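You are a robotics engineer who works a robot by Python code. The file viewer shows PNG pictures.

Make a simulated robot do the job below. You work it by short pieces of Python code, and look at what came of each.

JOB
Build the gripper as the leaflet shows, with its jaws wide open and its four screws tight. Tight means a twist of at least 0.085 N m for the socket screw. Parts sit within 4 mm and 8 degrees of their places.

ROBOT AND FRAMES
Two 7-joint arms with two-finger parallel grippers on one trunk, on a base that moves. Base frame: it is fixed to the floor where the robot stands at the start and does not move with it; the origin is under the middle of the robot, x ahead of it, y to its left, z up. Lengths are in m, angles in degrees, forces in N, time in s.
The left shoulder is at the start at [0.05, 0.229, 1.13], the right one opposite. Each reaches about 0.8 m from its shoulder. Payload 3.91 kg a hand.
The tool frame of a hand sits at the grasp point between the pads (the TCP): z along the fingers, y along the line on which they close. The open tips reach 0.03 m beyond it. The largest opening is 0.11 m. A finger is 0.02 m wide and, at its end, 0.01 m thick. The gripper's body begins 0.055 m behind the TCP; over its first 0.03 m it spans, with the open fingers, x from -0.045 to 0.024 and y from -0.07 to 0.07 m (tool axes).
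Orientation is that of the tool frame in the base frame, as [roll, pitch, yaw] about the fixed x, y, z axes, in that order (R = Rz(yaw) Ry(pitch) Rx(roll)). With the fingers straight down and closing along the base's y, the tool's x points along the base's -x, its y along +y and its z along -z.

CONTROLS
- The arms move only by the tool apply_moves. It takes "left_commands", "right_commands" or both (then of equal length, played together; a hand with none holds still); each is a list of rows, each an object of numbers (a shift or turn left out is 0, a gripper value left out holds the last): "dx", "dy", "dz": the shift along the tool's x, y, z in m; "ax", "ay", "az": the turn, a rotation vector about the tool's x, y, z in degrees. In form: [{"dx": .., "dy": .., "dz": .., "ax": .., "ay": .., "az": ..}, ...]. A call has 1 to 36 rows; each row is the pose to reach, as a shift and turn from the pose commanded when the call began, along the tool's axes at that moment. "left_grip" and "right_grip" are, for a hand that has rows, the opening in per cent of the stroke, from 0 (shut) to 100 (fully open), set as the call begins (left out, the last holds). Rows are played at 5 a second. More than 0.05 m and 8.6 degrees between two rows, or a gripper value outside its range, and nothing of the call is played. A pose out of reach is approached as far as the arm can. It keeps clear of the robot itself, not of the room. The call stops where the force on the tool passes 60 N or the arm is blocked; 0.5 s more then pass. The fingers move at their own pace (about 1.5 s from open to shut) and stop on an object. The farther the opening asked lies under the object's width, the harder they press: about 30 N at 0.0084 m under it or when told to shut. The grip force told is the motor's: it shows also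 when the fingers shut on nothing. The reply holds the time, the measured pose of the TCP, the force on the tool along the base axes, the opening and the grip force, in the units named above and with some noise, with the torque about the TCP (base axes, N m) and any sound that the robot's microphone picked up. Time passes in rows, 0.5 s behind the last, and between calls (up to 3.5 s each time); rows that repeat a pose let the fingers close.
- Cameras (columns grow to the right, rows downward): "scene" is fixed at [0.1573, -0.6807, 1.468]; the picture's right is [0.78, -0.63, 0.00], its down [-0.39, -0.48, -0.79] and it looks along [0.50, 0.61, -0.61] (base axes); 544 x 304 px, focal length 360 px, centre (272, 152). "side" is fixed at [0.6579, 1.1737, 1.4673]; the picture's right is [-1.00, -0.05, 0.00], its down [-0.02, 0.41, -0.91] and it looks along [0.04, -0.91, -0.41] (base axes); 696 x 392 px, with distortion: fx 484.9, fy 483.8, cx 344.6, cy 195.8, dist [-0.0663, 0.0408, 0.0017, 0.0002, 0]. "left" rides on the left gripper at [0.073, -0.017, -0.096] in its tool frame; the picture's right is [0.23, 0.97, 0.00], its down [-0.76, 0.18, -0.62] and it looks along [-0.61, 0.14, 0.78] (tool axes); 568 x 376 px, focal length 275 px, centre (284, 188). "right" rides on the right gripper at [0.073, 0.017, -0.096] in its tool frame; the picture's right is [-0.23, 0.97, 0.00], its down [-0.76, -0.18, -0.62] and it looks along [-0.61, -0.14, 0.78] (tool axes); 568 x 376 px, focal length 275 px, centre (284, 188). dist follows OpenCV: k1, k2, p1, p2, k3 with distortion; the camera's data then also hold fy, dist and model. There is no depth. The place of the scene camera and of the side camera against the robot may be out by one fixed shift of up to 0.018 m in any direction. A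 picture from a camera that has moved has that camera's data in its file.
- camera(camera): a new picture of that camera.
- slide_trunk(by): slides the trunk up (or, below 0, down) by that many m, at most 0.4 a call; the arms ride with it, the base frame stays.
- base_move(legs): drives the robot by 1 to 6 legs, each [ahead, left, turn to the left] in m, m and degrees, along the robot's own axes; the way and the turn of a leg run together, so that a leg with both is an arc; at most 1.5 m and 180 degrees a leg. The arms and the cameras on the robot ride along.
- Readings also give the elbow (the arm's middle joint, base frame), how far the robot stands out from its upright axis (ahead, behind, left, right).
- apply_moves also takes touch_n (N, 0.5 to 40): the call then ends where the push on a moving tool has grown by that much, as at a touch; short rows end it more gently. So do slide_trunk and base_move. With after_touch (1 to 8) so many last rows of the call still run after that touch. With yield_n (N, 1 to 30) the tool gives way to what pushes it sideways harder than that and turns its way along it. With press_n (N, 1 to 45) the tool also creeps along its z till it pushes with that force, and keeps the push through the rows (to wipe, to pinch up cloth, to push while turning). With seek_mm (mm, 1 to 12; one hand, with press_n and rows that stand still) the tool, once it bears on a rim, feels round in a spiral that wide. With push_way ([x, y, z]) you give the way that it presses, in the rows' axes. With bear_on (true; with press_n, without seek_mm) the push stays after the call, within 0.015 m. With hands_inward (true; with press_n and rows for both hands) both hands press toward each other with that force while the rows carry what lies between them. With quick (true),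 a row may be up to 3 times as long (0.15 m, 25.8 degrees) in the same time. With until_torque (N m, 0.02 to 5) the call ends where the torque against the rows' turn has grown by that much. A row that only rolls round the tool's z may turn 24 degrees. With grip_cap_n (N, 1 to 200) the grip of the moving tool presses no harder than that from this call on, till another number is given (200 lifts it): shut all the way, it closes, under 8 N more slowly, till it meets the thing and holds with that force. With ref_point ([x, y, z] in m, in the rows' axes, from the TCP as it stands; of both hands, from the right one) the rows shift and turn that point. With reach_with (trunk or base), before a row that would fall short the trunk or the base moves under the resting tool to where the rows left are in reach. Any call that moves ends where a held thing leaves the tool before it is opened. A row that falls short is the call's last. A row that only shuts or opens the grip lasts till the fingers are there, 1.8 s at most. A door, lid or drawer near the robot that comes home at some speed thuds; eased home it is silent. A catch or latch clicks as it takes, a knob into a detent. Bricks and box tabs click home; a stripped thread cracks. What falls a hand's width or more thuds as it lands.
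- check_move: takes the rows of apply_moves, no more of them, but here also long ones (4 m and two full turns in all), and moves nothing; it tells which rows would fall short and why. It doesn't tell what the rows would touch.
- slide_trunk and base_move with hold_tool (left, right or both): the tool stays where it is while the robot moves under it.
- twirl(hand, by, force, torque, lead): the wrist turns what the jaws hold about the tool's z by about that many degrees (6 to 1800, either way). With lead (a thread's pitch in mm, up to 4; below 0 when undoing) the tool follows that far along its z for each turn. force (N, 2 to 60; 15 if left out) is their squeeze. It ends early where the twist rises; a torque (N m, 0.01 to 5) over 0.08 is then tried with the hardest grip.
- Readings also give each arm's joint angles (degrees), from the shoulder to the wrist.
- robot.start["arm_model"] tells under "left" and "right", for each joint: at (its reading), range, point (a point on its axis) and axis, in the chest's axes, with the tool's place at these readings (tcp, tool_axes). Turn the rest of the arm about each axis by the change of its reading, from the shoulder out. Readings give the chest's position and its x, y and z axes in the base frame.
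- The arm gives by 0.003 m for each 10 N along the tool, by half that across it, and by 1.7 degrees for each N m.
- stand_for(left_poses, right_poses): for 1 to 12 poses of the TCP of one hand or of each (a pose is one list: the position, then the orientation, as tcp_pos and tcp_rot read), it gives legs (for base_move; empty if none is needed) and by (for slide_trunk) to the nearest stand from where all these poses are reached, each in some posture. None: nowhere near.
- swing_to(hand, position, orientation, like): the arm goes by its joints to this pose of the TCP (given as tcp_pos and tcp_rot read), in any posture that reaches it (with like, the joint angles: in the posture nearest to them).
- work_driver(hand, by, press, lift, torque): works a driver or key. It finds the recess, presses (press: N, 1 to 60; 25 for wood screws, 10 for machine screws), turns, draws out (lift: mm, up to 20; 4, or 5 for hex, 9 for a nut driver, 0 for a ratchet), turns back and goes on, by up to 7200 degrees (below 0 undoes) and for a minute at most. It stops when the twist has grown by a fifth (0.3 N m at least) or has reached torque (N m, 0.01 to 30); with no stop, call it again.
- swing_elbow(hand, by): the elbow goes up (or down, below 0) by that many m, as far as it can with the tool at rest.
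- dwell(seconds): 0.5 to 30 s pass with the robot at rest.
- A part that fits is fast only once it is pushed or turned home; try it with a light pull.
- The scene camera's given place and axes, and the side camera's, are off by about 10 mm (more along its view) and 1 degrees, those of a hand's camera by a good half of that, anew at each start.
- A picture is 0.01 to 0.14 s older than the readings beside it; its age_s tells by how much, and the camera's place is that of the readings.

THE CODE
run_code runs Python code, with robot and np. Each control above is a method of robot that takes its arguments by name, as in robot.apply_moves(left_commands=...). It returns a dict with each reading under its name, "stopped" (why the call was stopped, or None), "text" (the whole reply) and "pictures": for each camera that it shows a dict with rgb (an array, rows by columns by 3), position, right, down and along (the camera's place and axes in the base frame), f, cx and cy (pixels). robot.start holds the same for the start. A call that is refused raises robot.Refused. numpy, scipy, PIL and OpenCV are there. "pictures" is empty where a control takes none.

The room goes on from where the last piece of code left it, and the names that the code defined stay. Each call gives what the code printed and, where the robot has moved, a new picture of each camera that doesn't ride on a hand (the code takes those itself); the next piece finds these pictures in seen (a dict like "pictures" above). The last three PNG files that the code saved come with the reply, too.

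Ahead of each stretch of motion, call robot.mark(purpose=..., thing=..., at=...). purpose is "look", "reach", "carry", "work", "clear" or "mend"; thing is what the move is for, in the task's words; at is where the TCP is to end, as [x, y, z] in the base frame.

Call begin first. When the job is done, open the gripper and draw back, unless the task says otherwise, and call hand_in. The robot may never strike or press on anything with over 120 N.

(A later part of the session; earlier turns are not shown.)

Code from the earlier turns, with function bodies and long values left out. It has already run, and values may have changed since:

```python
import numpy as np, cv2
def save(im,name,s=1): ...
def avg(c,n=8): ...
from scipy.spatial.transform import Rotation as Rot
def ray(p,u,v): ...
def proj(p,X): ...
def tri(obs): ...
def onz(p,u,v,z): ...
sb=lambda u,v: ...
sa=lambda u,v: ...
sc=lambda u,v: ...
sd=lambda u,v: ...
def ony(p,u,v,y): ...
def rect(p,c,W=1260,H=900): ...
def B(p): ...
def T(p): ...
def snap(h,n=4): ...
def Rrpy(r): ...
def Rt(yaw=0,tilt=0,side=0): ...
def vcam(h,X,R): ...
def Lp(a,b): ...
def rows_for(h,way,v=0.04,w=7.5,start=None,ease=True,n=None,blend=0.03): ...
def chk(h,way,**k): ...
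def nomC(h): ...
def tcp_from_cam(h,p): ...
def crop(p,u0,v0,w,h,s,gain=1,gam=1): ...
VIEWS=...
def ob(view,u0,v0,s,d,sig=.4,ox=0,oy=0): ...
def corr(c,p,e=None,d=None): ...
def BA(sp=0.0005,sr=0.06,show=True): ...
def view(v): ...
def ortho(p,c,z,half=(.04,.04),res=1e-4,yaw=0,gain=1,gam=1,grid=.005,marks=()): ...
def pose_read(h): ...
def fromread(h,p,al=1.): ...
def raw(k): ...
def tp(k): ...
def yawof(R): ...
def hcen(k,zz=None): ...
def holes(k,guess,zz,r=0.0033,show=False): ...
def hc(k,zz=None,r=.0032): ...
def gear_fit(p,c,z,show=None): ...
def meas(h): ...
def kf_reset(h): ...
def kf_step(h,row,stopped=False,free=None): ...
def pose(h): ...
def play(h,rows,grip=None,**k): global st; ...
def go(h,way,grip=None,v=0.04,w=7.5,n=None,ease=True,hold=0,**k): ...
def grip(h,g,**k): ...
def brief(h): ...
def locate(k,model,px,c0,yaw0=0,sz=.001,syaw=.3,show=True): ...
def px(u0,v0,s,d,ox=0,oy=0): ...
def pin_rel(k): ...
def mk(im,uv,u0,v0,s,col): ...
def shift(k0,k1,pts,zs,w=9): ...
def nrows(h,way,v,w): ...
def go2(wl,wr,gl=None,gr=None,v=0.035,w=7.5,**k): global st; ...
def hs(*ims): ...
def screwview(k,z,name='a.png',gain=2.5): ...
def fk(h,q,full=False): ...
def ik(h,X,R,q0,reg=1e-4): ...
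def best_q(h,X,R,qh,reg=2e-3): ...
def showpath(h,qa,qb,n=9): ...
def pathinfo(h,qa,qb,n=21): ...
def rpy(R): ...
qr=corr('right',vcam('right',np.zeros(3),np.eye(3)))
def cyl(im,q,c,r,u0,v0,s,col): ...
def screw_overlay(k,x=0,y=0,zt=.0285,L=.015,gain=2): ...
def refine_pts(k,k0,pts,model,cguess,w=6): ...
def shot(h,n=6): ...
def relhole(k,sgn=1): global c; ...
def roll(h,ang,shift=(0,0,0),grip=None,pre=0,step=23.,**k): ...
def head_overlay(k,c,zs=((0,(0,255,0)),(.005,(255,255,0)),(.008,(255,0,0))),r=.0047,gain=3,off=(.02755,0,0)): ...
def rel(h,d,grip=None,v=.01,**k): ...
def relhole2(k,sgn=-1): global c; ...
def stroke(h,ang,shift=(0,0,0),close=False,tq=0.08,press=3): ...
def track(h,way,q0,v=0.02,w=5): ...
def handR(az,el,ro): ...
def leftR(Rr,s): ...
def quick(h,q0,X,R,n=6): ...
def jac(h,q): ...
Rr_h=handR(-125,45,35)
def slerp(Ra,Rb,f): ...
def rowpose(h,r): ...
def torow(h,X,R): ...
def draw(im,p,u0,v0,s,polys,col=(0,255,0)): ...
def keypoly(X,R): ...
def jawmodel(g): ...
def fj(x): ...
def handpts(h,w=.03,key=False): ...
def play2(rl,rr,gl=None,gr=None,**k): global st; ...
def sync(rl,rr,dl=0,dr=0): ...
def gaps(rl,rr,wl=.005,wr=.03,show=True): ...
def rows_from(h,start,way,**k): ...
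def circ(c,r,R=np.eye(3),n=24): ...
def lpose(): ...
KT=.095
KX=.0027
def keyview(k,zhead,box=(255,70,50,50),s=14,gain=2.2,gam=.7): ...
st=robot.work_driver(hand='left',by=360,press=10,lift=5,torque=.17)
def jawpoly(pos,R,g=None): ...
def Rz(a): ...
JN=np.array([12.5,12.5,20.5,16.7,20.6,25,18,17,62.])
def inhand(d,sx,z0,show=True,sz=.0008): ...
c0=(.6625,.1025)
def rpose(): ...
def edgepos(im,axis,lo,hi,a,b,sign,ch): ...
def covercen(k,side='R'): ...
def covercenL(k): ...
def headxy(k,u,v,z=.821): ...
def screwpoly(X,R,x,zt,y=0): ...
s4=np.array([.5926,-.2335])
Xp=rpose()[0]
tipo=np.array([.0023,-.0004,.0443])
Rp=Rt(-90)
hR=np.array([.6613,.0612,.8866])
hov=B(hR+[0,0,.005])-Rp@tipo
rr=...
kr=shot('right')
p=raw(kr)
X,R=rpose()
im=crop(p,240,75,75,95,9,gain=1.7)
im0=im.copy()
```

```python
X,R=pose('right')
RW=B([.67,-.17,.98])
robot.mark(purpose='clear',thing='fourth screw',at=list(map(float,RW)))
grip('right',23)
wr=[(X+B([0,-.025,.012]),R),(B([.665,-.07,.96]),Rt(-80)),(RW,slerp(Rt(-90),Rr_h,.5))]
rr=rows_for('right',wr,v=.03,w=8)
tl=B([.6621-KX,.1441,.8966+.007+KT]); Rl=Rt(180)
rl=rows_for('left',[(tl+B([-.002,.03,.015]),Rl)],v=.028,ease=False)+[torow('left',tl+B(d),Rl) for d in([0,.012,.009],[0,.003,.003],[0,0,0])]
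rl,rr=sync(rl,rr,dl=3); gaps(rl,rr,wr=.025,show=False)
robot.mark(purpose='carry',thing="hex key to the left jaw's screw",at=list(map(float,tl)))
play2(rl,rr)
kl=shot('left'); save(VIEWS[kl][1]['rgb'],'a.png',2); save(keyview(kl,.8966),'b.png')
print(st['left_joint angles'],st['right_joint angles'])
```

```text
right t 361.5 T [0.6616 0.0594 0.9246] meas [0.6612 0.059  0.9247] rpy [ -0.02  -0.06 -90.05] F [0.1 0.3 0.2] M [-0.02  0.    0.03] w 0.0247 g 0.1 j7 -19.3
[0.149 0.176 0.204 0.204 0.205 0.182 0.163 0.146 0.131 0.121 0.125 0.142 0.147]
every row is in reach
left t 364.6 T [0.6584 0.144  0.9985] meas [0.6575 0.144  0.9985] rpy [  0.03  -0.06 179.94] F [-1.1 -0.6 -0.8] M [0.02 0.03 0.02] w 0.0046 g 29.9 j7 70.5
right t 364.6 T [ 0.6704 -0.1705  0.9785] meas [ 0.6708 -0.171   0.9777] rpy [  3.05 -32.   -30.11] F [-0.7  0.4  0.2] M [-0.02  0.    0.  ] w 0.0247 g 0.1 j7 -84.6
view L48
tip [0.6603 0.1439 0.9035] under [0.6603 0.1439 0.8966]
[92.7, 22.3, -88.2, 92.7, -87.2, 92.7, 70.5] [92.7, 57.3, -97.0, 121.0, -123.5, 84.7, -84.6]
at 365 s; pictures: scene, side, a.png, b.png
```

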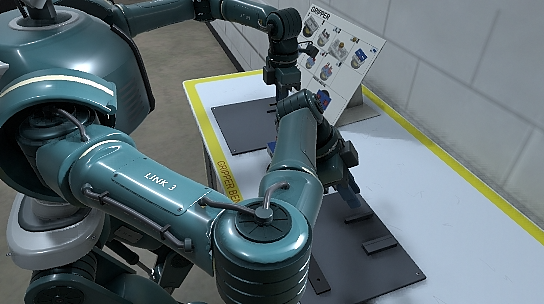

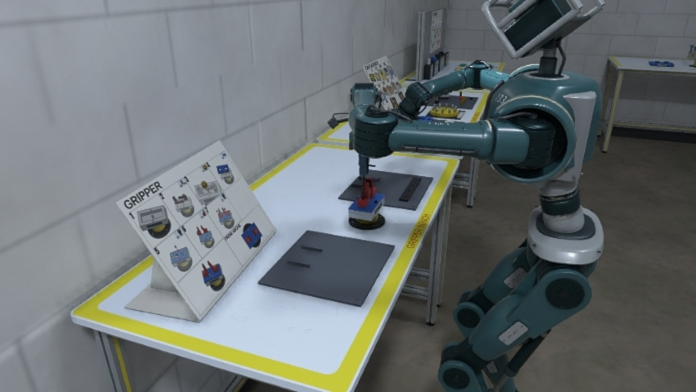

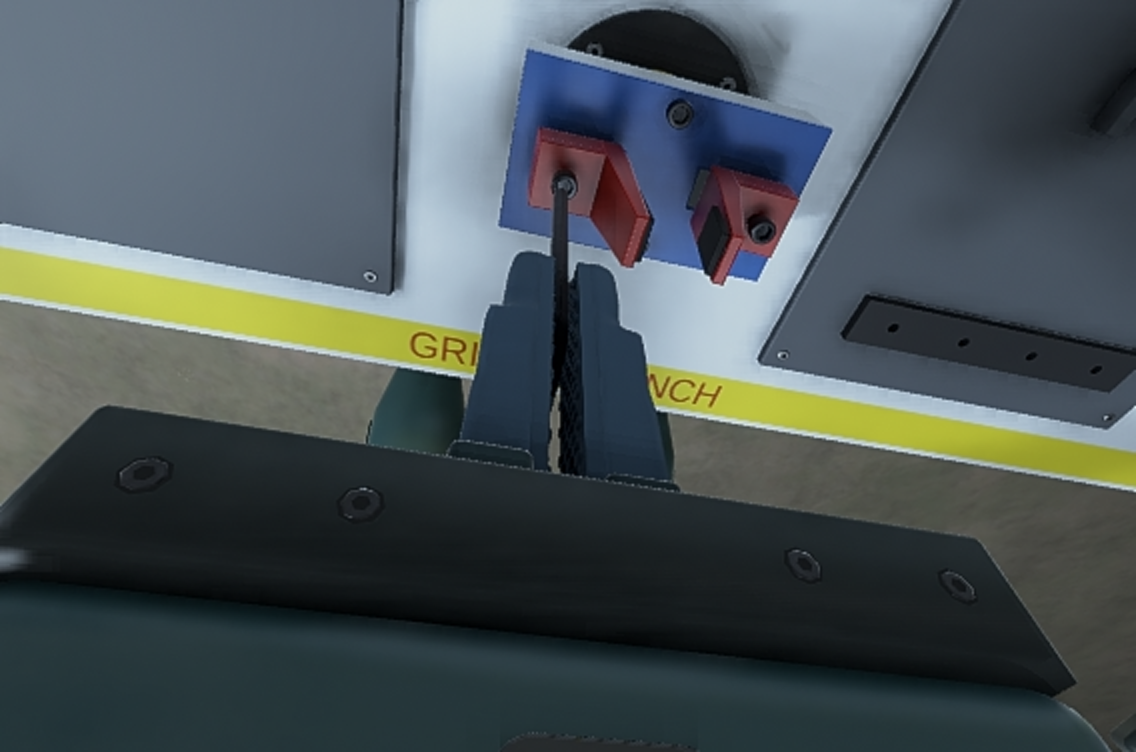

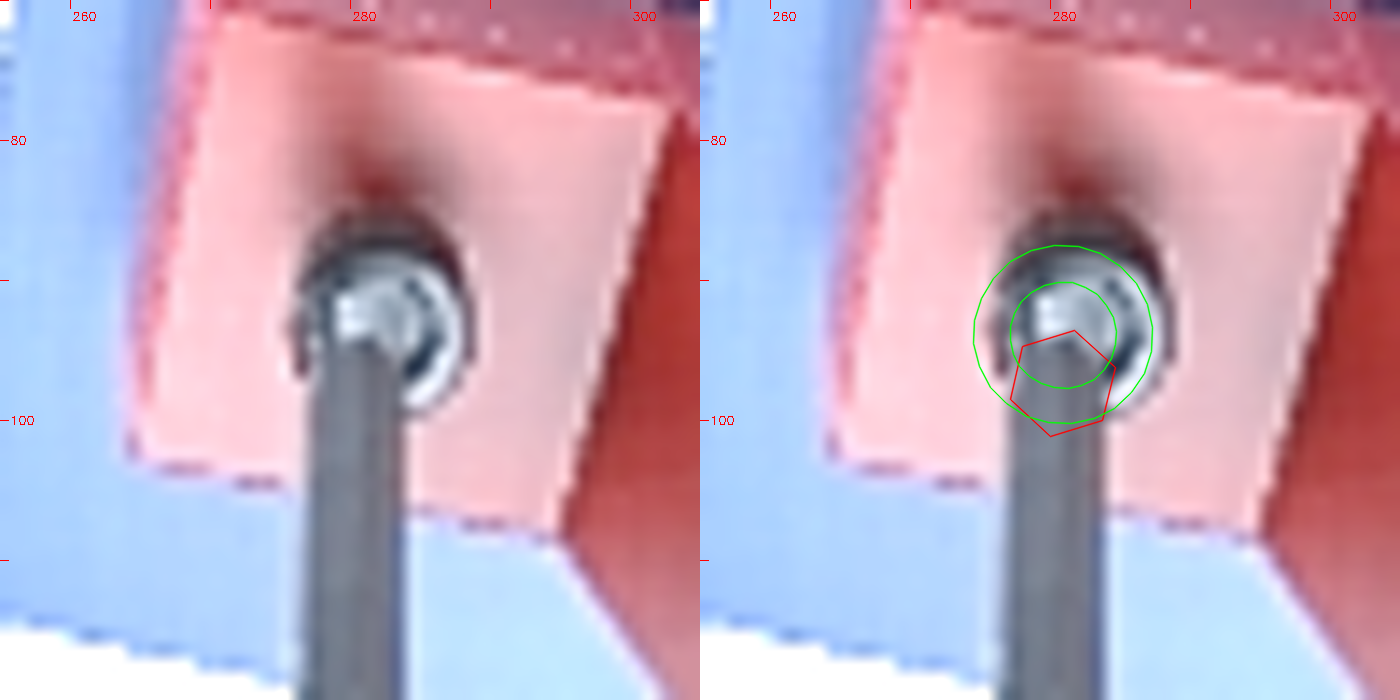

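```python
X,R=pose('left')
go('left',[(X+R@np.array([.0003,.0011,.001]),R)],v=.002)
kl=shot('left'); save(keyview(kl,.8966),'a.png')
robot.mark(purpose='work',thing="left jaw's screw (drive and tighten with the hex key)",at=list(map(float,X-[0,0,.013])))
st=robot.work_driver(hand='left',by=2700,press=10,lift=5,torque=.17); kf_reset('left'); brief('left')
kl=shot('left'); save(VIEWS[kl][1]['rgb'],'b.png',2); save(keyview(kl,.8925),'c.png')
```

```text
left t 365.0 T [0.6591 0.1431 0.9974] meas [0.6597 0.1434 0.9973] rpy [  0.05  -0.08 179.88] F [ 0.3  0.1 -1. ] M [ 0.01 -0.03  0.03] w 0.0046 g 30.0 j7 70.4
view L49
tip [0.6621 0.1432 0.9023] under [0.6621 0.1432 0.8966]
left t 430.7 T [0.6617 0.1441 0.9948] meas [0.6617 0.1441 0.9948] rpy [ -0.39  -1.07 -23.96] F [ 0.  -0.1 -0.1] M [-0.    0.01  0.01] w 0.0046 g 30.3 j7 -133.3
   ['turned: 111.0']
view L50
tip [0.6606 0.1439 0.8997] under [0.6606 0.1439 0.8925]
at 431 s; pictures: scene, side, a.png, b.png, c.png
```

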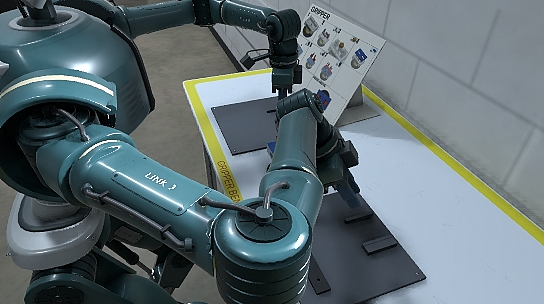

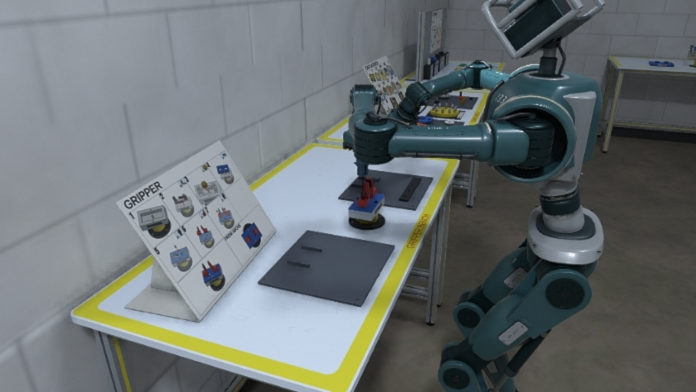

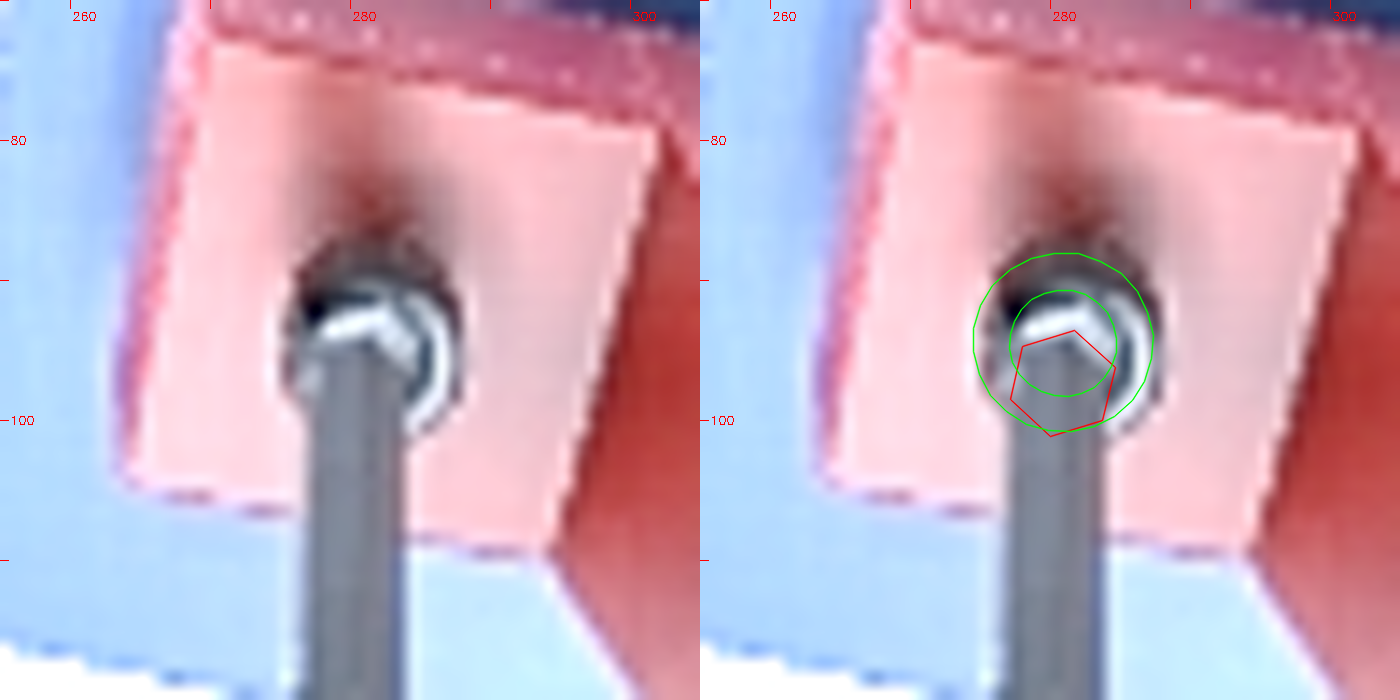

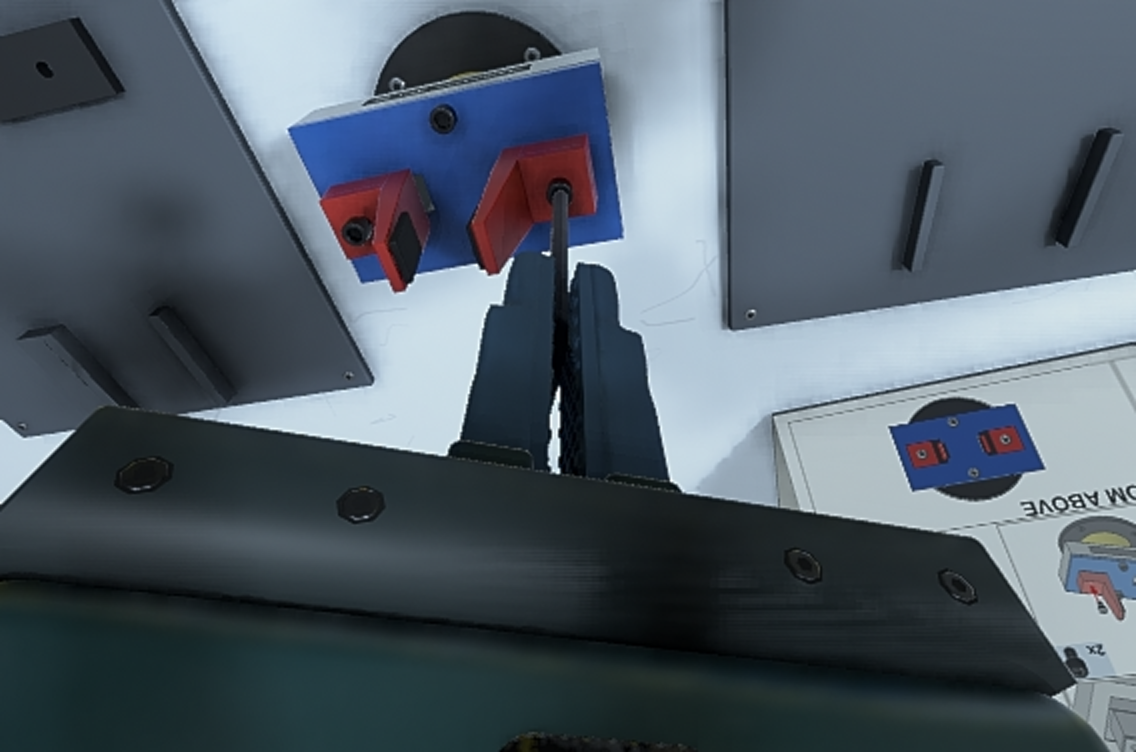

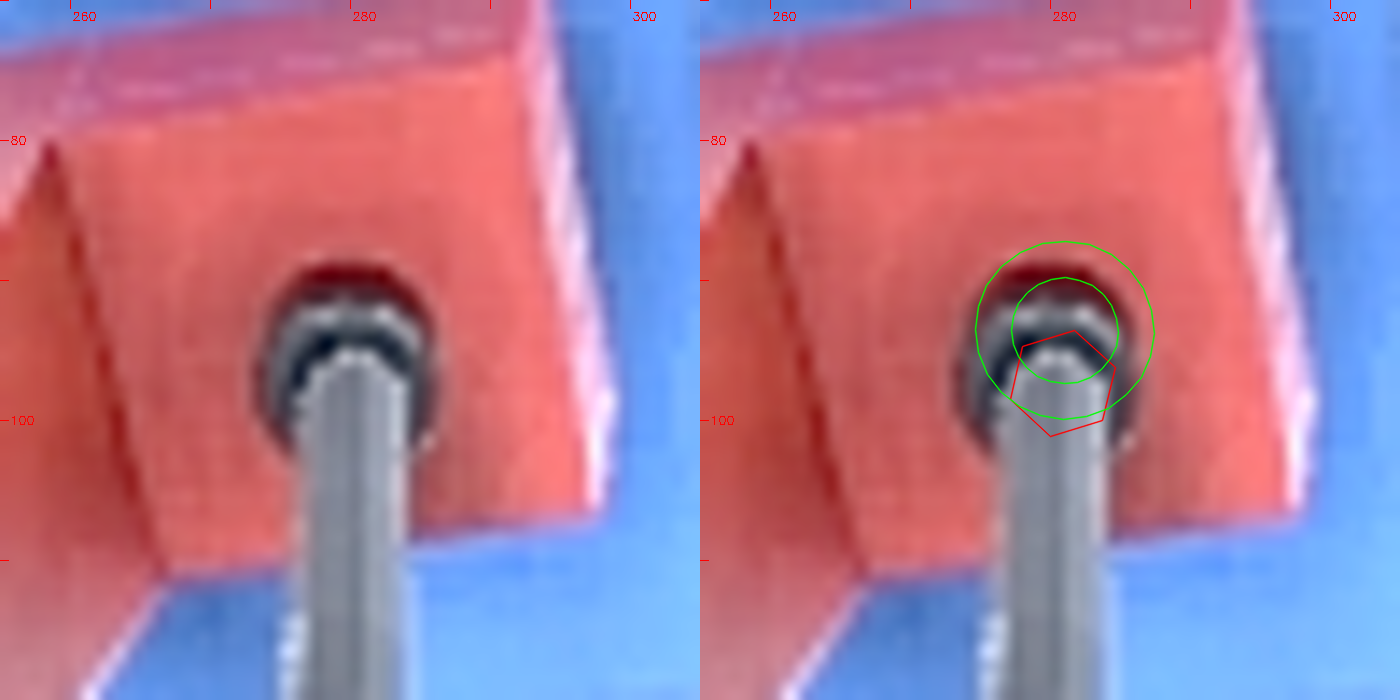

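```python
print(st['text'])
ql=corr('left',vcam('left',np.zeros(3),np.eye(3)))
for z in(.092,.0937,.096,.0985,.101): print(z,proj(ql,[0,0,z])[0].round(2),proj(ql,[.001,0,z])[0].round(2),proj(ql,[0,.001,z])[0].round(2))
print('head L50',T(onz(raw('L50'),279.8,97.3,.8964)),'L49',T(onz(raw('L49'),281.5,95.6,.8966)),'L48',T(onz(raw('L48'),282.4,93.6,.8966)))
save(ortho(raw('L50'),c0,.8866,half=(.042,.068),res=1.2e-4,gain=1.7,gam=.8),'a.png')
save(ortho(raw('L49'),c0,.8866,half=(.042,.068),res=1.2e-4,gain=1.7,gam=.8),'b.png')
```

```text
clock: 430.7
left_tcp_pos: [0.6742, -0.0697, 0.9948]
left_tcp_rot: [-179.6, 1.1, 137.8]
left_wrist_force: [0.0, -0.1, -0.1]
left_ft_torque: [0.0, 0.01, 0.01]
left_width: 0.0046
left_gripper_force: 30.3
left_joint angles: [89.8, 22.8, -85.2, 93.1, -90.4, 93.8, -133.3]
left_elbow: [0.6454, 0.2324, 1.162]
right_tcp_pos: [0.5835, -0.3714, 0.9778]
right_tcp_rot: [176.9, 31.9, 131.6]
right_wrist_force: [0.3, -0.2, -0.4]
right_ft_torque: [-0.04, 0.0, 0.01]
right_width: 0.0247
right_gripper_force: 0.1
right_joint angles: [92.8, 57.3, -97.0, 121.0, -123.3, 84.8, -84.4]
right_elbow: [0.2846, -0.4992, 1.1649]
trunk travel left (down, up): [-0.379, 0.124]
robot x, y, heading: [0.2152, 0.0271, -18.6]
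stands out: [0.512, 0.295, 0.39, 0.541]
chest position: [0.2145, 0.0271, 1.1586]
chest axes: [[0.9482, -0.3177, 0.0], [0.3177, 0.9482, 0.0], [0.0, 0.0, 1.0]]
turned: 111.0
0.092 [280.01 102.54] [280.32 101.2 ] [281.39 102.85]
0.0937 [280.03 101.65] [280.34 100.31] [281.39 101.96]
0.096 [280.05 100.46] [280.36  99.13] [281.4  100.77]
0.0985 [280.07  99.19] [280.38  97.87] [281.41  99.5 ]
0.101 [280.1   97.95] [280.39  96.64] [281.42  98.25]
head L50 [0.6617 0.1429 0.8964] L49 [0.6614 0.1426 0.8966] L48 [0.6608 0.1429 0.8966]
at 431 s; pictures: a.png, b.png
```

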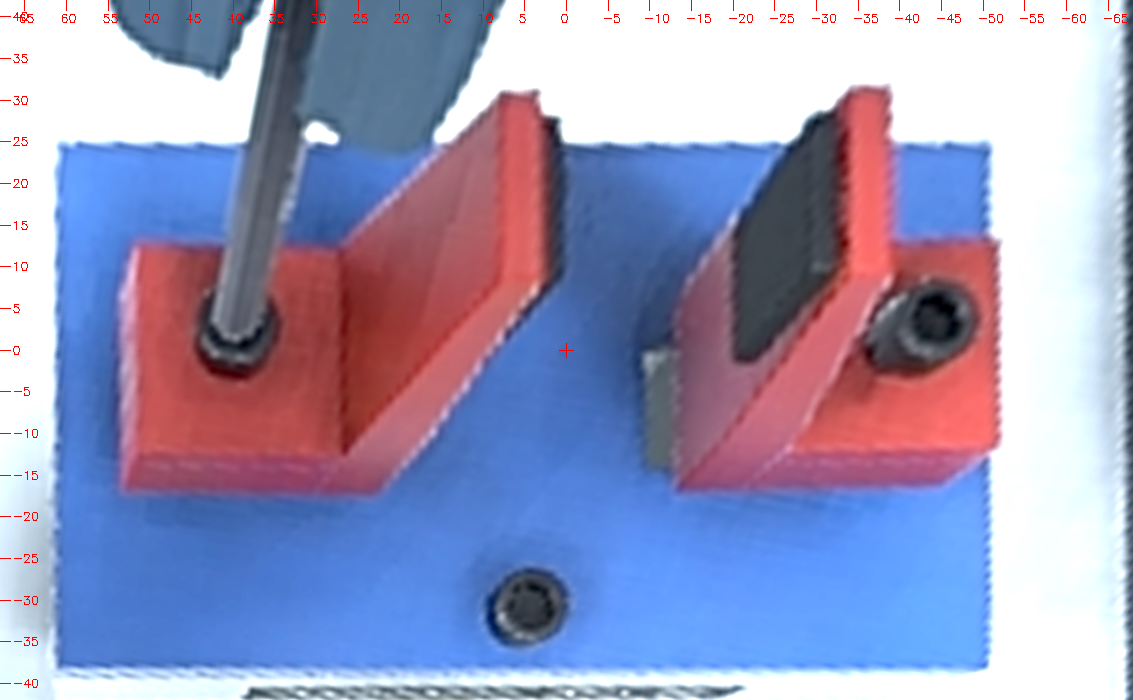

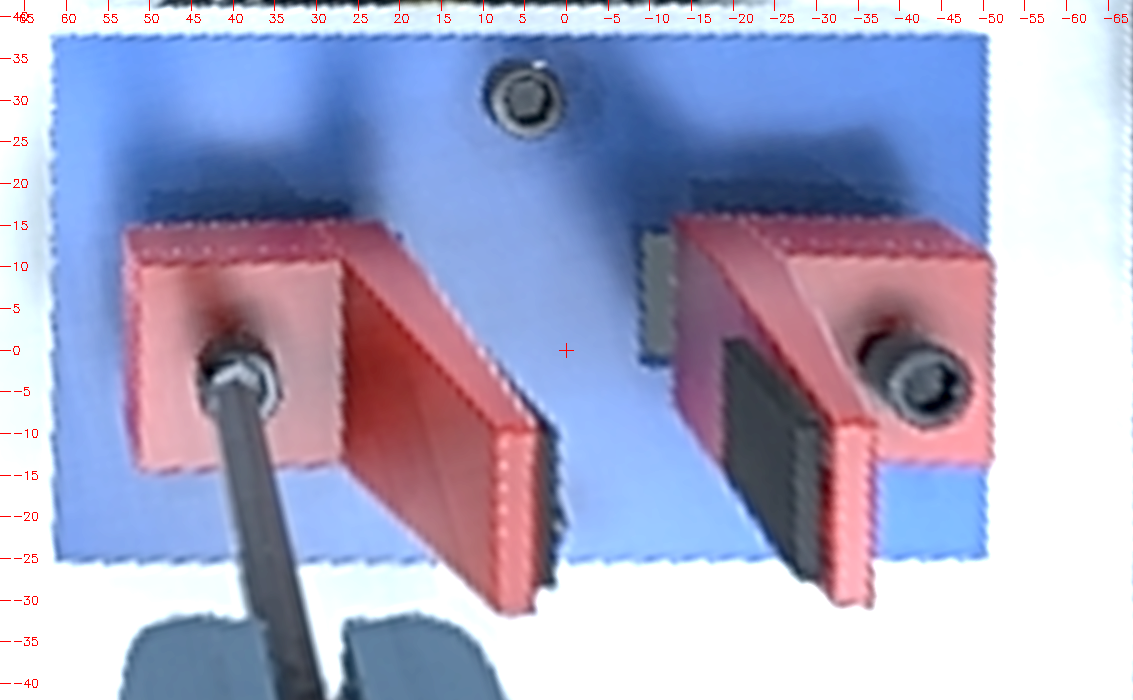

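```python
def unwrap_rows(h,poses):
    X0,R0=pose(h); rows=[]; prev=np.zeros(3)
    for X,R in poses:
        d=R0.T@(X-X0); rv=Rot.from_matrix(R0.T@R).as_rotvec(); a=np.linalg.norm(rv)
        if a>1e-9:
            c=[rv,rv-2*np.pi*rv/a]; rv=min(c,key=lambda x:np.linalg.norm(x-prev))
        prev=rv; r=np.degrees(rv); rows.append(dict(dx=float(d[0]),dy=float(d[1]),dz=float(d[2]),ax=float(r[0]),ay=float(r[1]),az=float(r[2])))
    return rows
KX=.0019; HL=np.array([.6616,.1428]); ZH=.8946
y0=-23.96; y1=y0+240
Xt=B([HL[0],HL[1],.9935])-Rt(y1)@np.array([KX,-.0002,0])
rows=unwrap_rows('left',[(Xt,Rt(y0))]+[(Xt,Rt(y0+240*(i+1)/11)) for i in range(11)])
play('left',rows)
kl=shot('left'); save(keyview(kl,ZH),'a.png')
```

```text
left t 433.6 T [0.6603 0.1415 0.9924] meas [0.6603 0.1415 0.9921] rpy [  -0.04    0.   -143.96] F [-0.1  0.3 -0.1] M [ 0.03 -0.03 -0.02] w 0.0046 g 30.4 j7 106.5
view L51
tip [0.6618 0.1427 0.8972] under [0.6618 0.1427 0.8946]
at 434 s; pictures: scene, side, a.png
```

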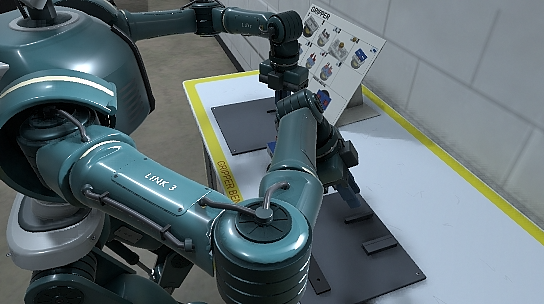

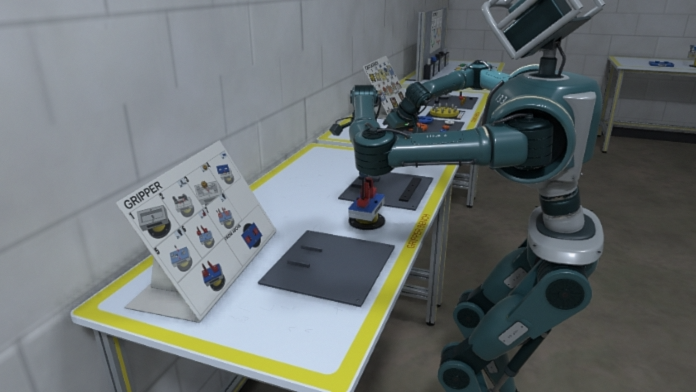

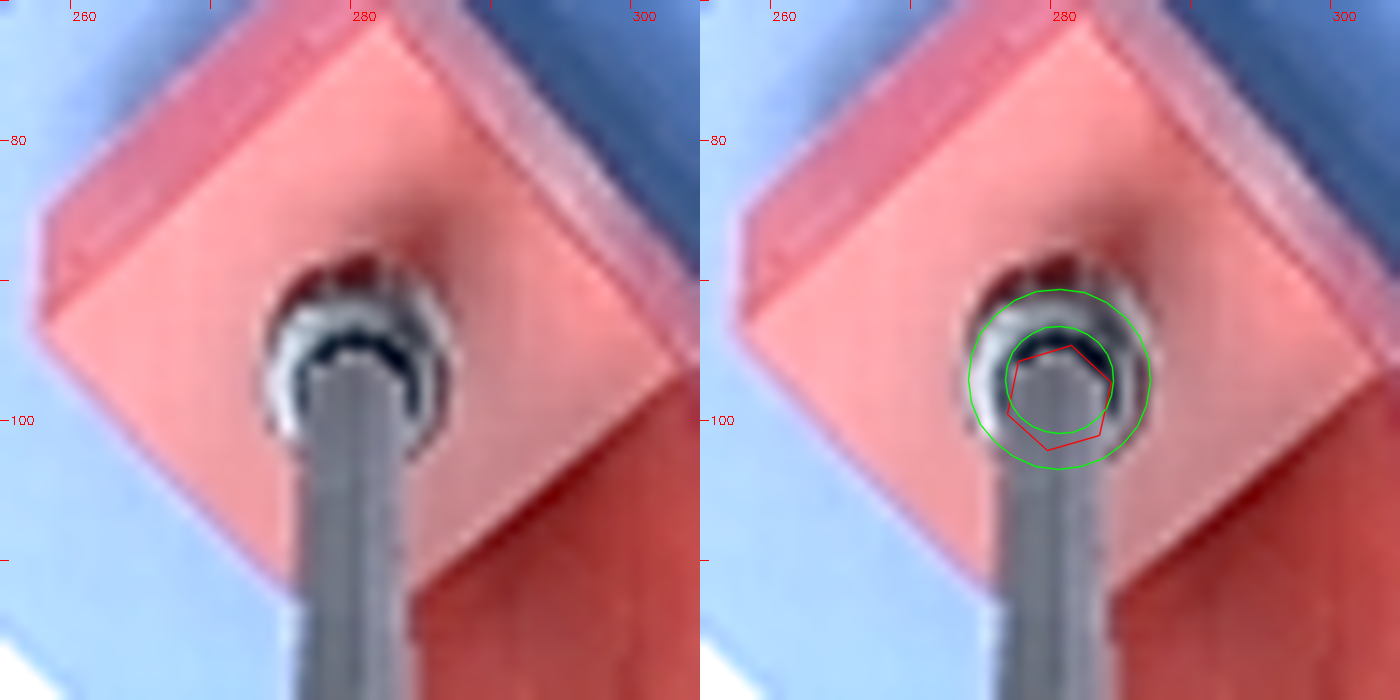

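```python
def tiprows(angs,kx,ky=0.):
    "roll about the vertical through the key's tip"
    t=np.array([kx,ky,0]); out=[]
    for a in angs:
        d=t-Rot.from_euler('z',a,degrees=True).apply(t); out.append(dict(dx=float(d[0]),dy=float(d[1]),az=float(a)))
    return out
play('left',tiprows([0,0,0,3,6,9,12,15,18,21],KX),press_n=5,until_torque=.14); kf_reset('left')
kl=shot('left'); save(keyview(kl,ZH),'a.png')
```

```text
left t 436.0 T [0.6606 0.1421 0.9882] meas [0.6606 0.1421 0.9882] rpy [  -0.1    -0.27 -165.14] F [0.8 0.2 3.9] M [ 0.05 -0.07  0.01] w 0.0046 g 30.2 j7 85.0
view L52
tip [0.6619 0.1427 0.8932] under [0.6619 0.1427 0.8946]
at 436 s; pictures: scene, side, a.png
```

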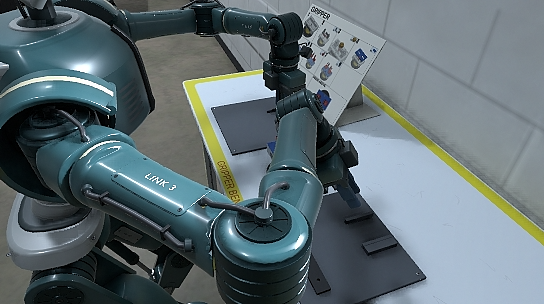

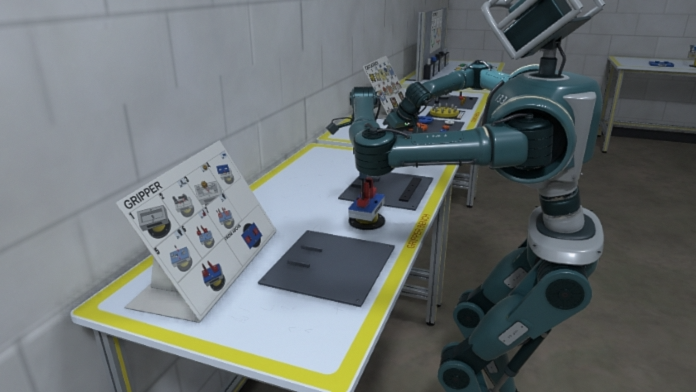

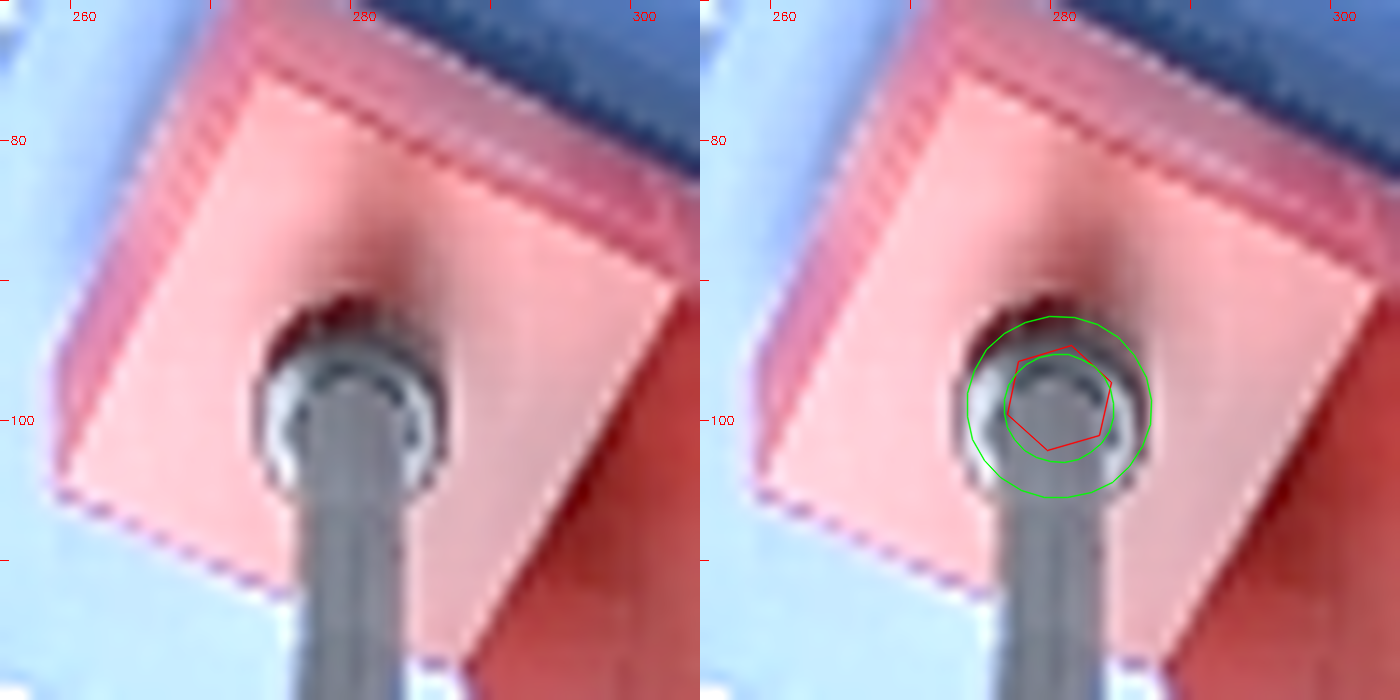

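```python
KX=.0013
def kstroke(ang,step,pre=(),tq=.14,press=5,kx=None,ky=-.0002):
    a0=pre[-1] if len(pre) else 0; n=int(np.ceil((ang-a0)/step))
    angs=list(pre)+[a0+(ang-a0)*(i+1)/n for i in range(n)]
    j0=st['left_joint angles'][6]
    play('left',tiprows(angs,KX if kx is None else kx,ky),press_n=press,until_torque=tq); kf_reset('left')
    print('rolled',j0-st['left_joint angles'][6])
try: kstroke(235,16)
except robot.Refused as e:
    print(e); kstroke(235,8.4)
kl=shot('left'); save(keyview(kl,.8940),'a.png'); save(VIEWS[kl][1]['rgb'],'b.png',2)
```

```text
left t 439.5 T [0.6633 0.1431 0.987 ] meas [0.6633 0.1431 0.987 ] rpy [ -0.28  -0.21 -40.16] F [ 1.4 -0.9  6.2] M [-0.14 -0.07 -0.02] w 0.0046 g 30.6 j7 -150.1
rolled 235.1
view L53
tip [0.6623 0.1434 0.892 ] under [0.6623 0.1434 0.894 ]
at 439 s; pictures: scene, side, a.png, b.png
```

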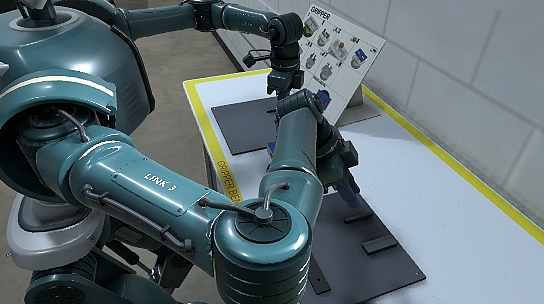

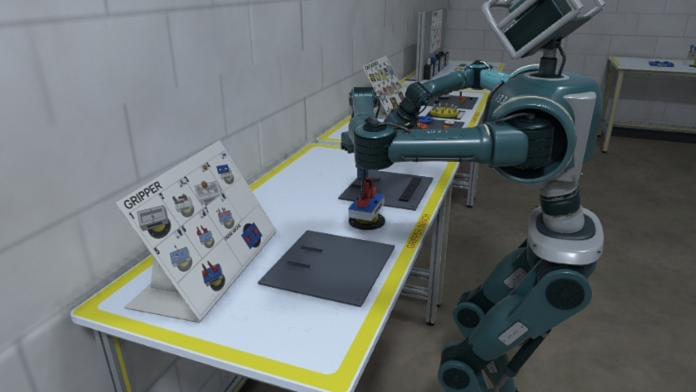

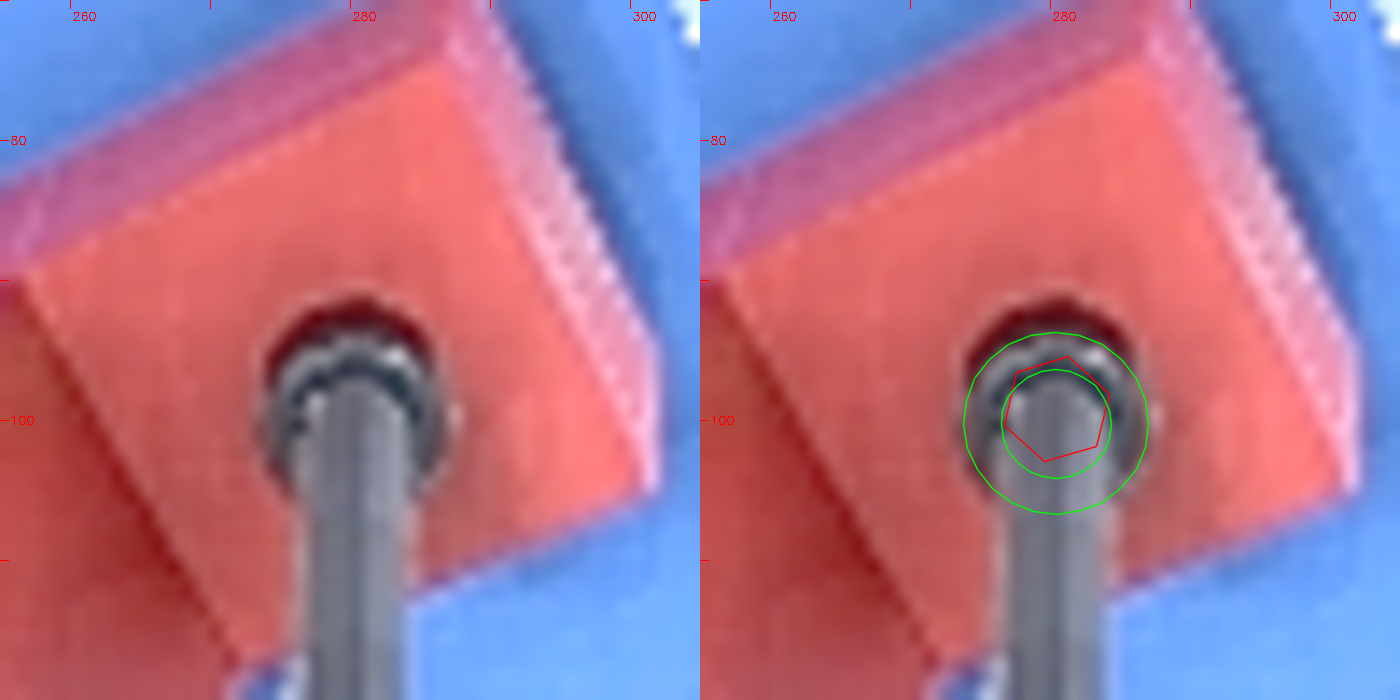

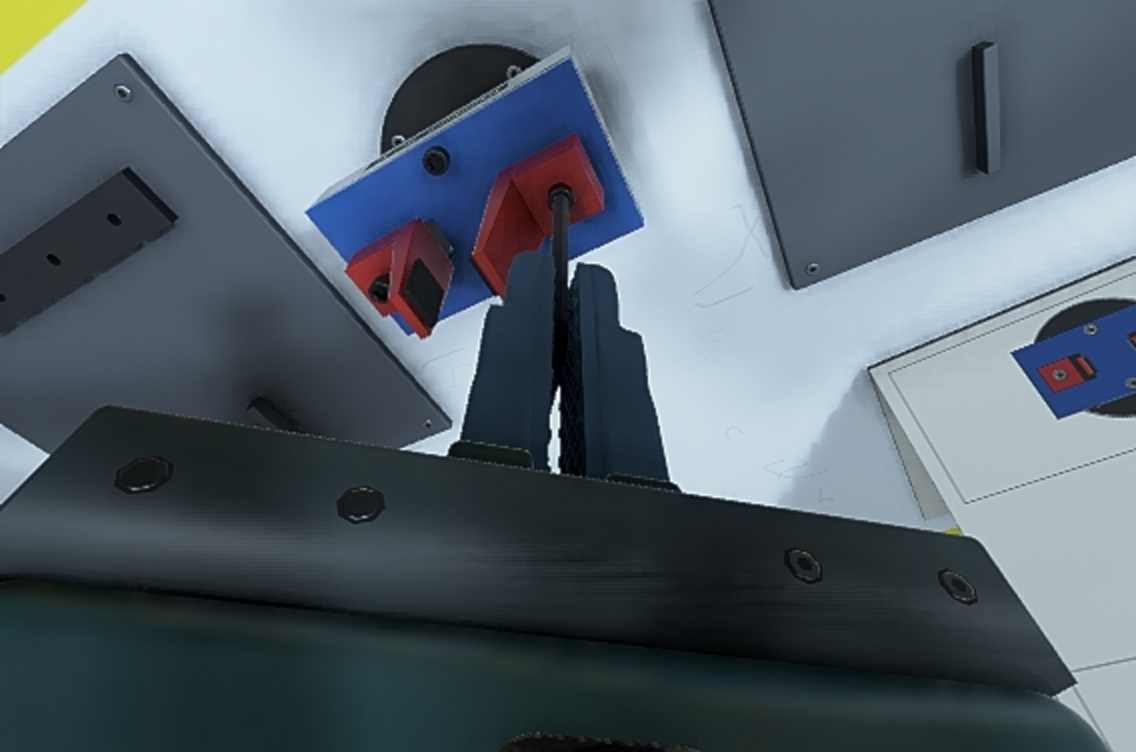

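```python
def kback(ang=300,lift=.007,shift=(0,0),kx=None,ky=-.0002):
    X,R=pose('left'); d=R.T@B([shift[0],shift[1],0]); n=int(np.ceil(ang/23.2))
    rows=[dict(dz=-lift*.55),dict(dz=-lift)]
    for i,r in enumerate(tiprows([-ang*(i+1)/n for i in range(n)],KX if kx is None else kx,ky)):
        f=min(1,(i+1)/4); rows.append(dict(dx=r['dx']+float(d[0])*f,dy=r['dy']+float(d[1])*f,dz=-lift,az=r['az']))
    play('left',rows); kf_reset('left')
kback(300)
kl=shot('left'); save(keyview(kl,.8940),'a.png')
```

```text
left t 442.9 T [0.6614 0.1424 0.9925] meas [0.6612 0.1423 0.9923] rpy [  -0.08   -0.28 -100.21] F [ 0.2 -1.1  0.2] M [-0.02  0.03  0.  ] w 0.0046 g 29.7 j7 149.7
view L54
tip [0.6609 0.1434 0.8973] under [0.6609 0.1434 0.894 ]
at 443 s; pictures: scene, side, a.png
```

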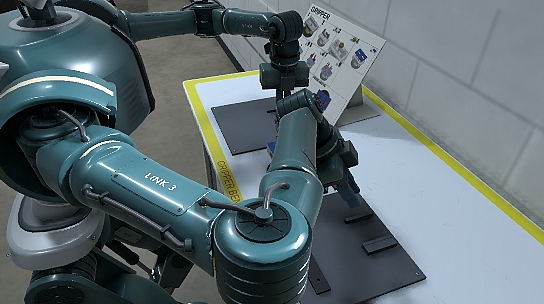

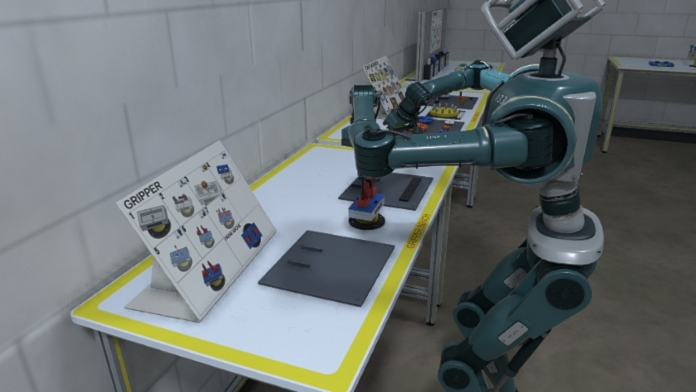

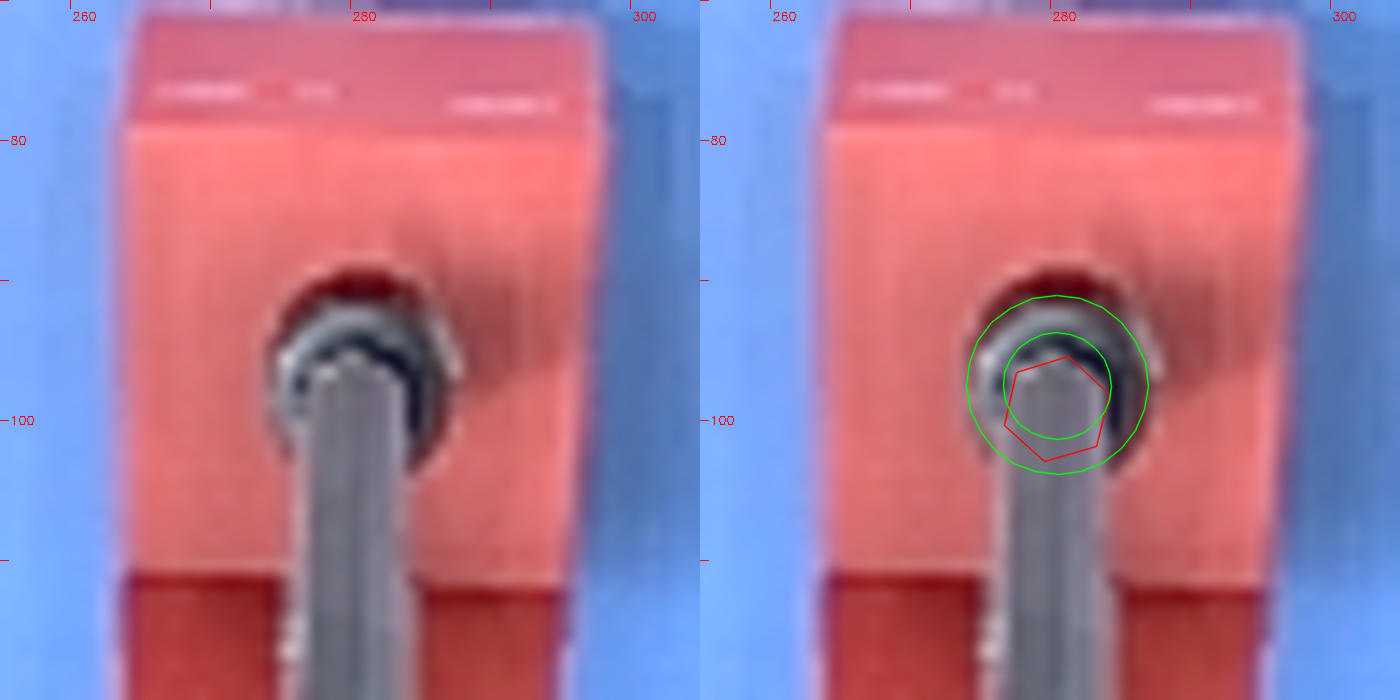

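```python
def kstroke(ang,step,pre=(),tq=.14,press=5,kx=None,ky=-.0002,sh=(0,0)):
    a0=pre[-1] if len(pre) else 0; n=int(np.ceil((ang-a0)/step))
    angs=list(pre)+[a0+(ang-a0)*(i+1)/n for i in range(n)]
    j0=st['left_joint angles'][6]
    rows=[dict(dx=r['dx']+sh[0],dy=r['dy']+sh[1],az=r['az']) for r in tiprows(angs,KX if kx is None else kx,ky)]
    play('left',rows,press_n=press,until_torque=tq); kf_reset('left')
    print('rolled',j0-st['left_joint angles'][6])
KX=.0015
kstroke(300,10,pre=(0,0,0,2,5,9,14),sh=(-.0005,.0005))
kl=shot('left'); save(keyview(kl,.8932),'a.png')
```

```text
left t 450.5 T [0.6629 0.1416 0.9862] meas [0.6629 0.1416 0.9861] rpy [ -0.05   0.35 -40.25] F [0.  0.2 4.4] M [0.04 0.03 0.03] w 0.0046 g 29.6 j7 -150.3
rolled 300.0
view L55
tip [0.6613 0.1428 0.8912] under [0.6613 0.1428 0.8932]
at 451 s; pictures: scene, side, a.png
```

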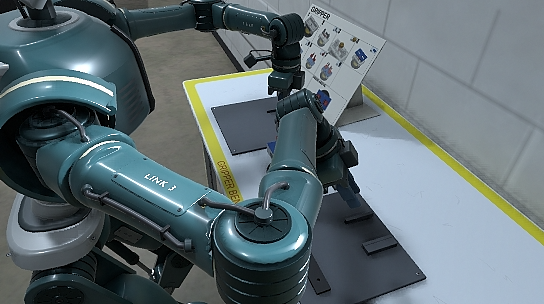

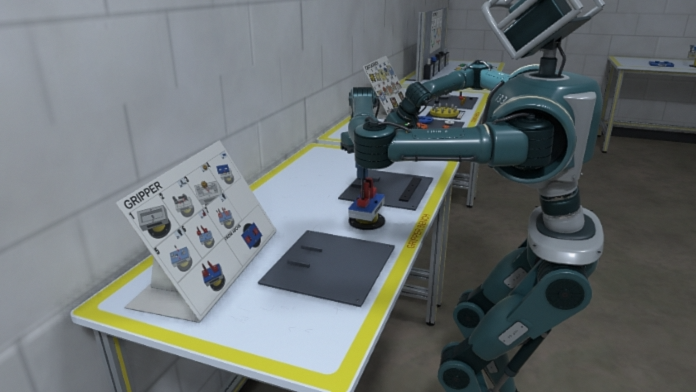

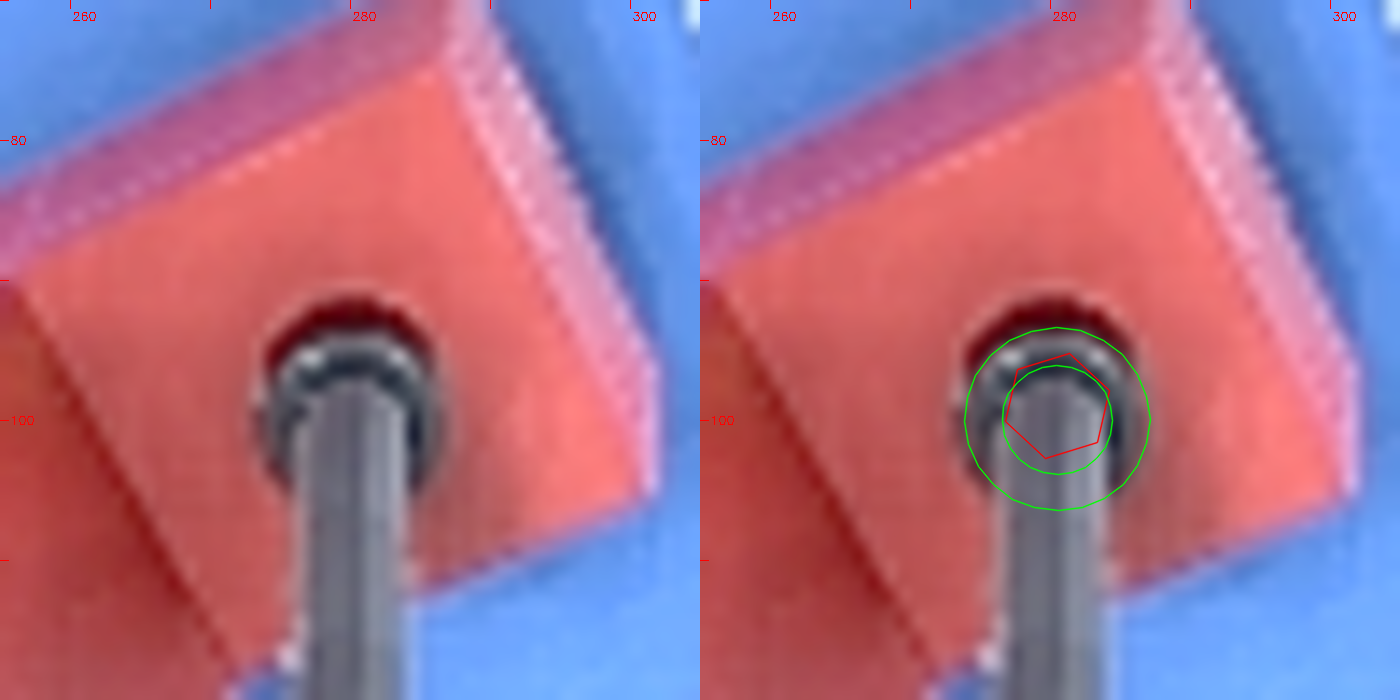

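```python
kback(300,lift=.0065)
kl=shot('left'); save(keyview(kl,.8931),'a.png')
```

```text
left t 454.0 T [0.6623 0.1409 0.9911] meas [0.6625 0.1409 0.9908] rpy [  -0.29    0.06 -100.23] F [-0.3 -0.4  0.5] M [ 0.01 -0.03 -0.02] w 0.0046 g 29.7 j7 149.8
view L56
tip [0.6624 0.1423 0.8958] under [0.6624 0.1423 0.8931]
at 454 s; pictures: scene, side, a.png
```

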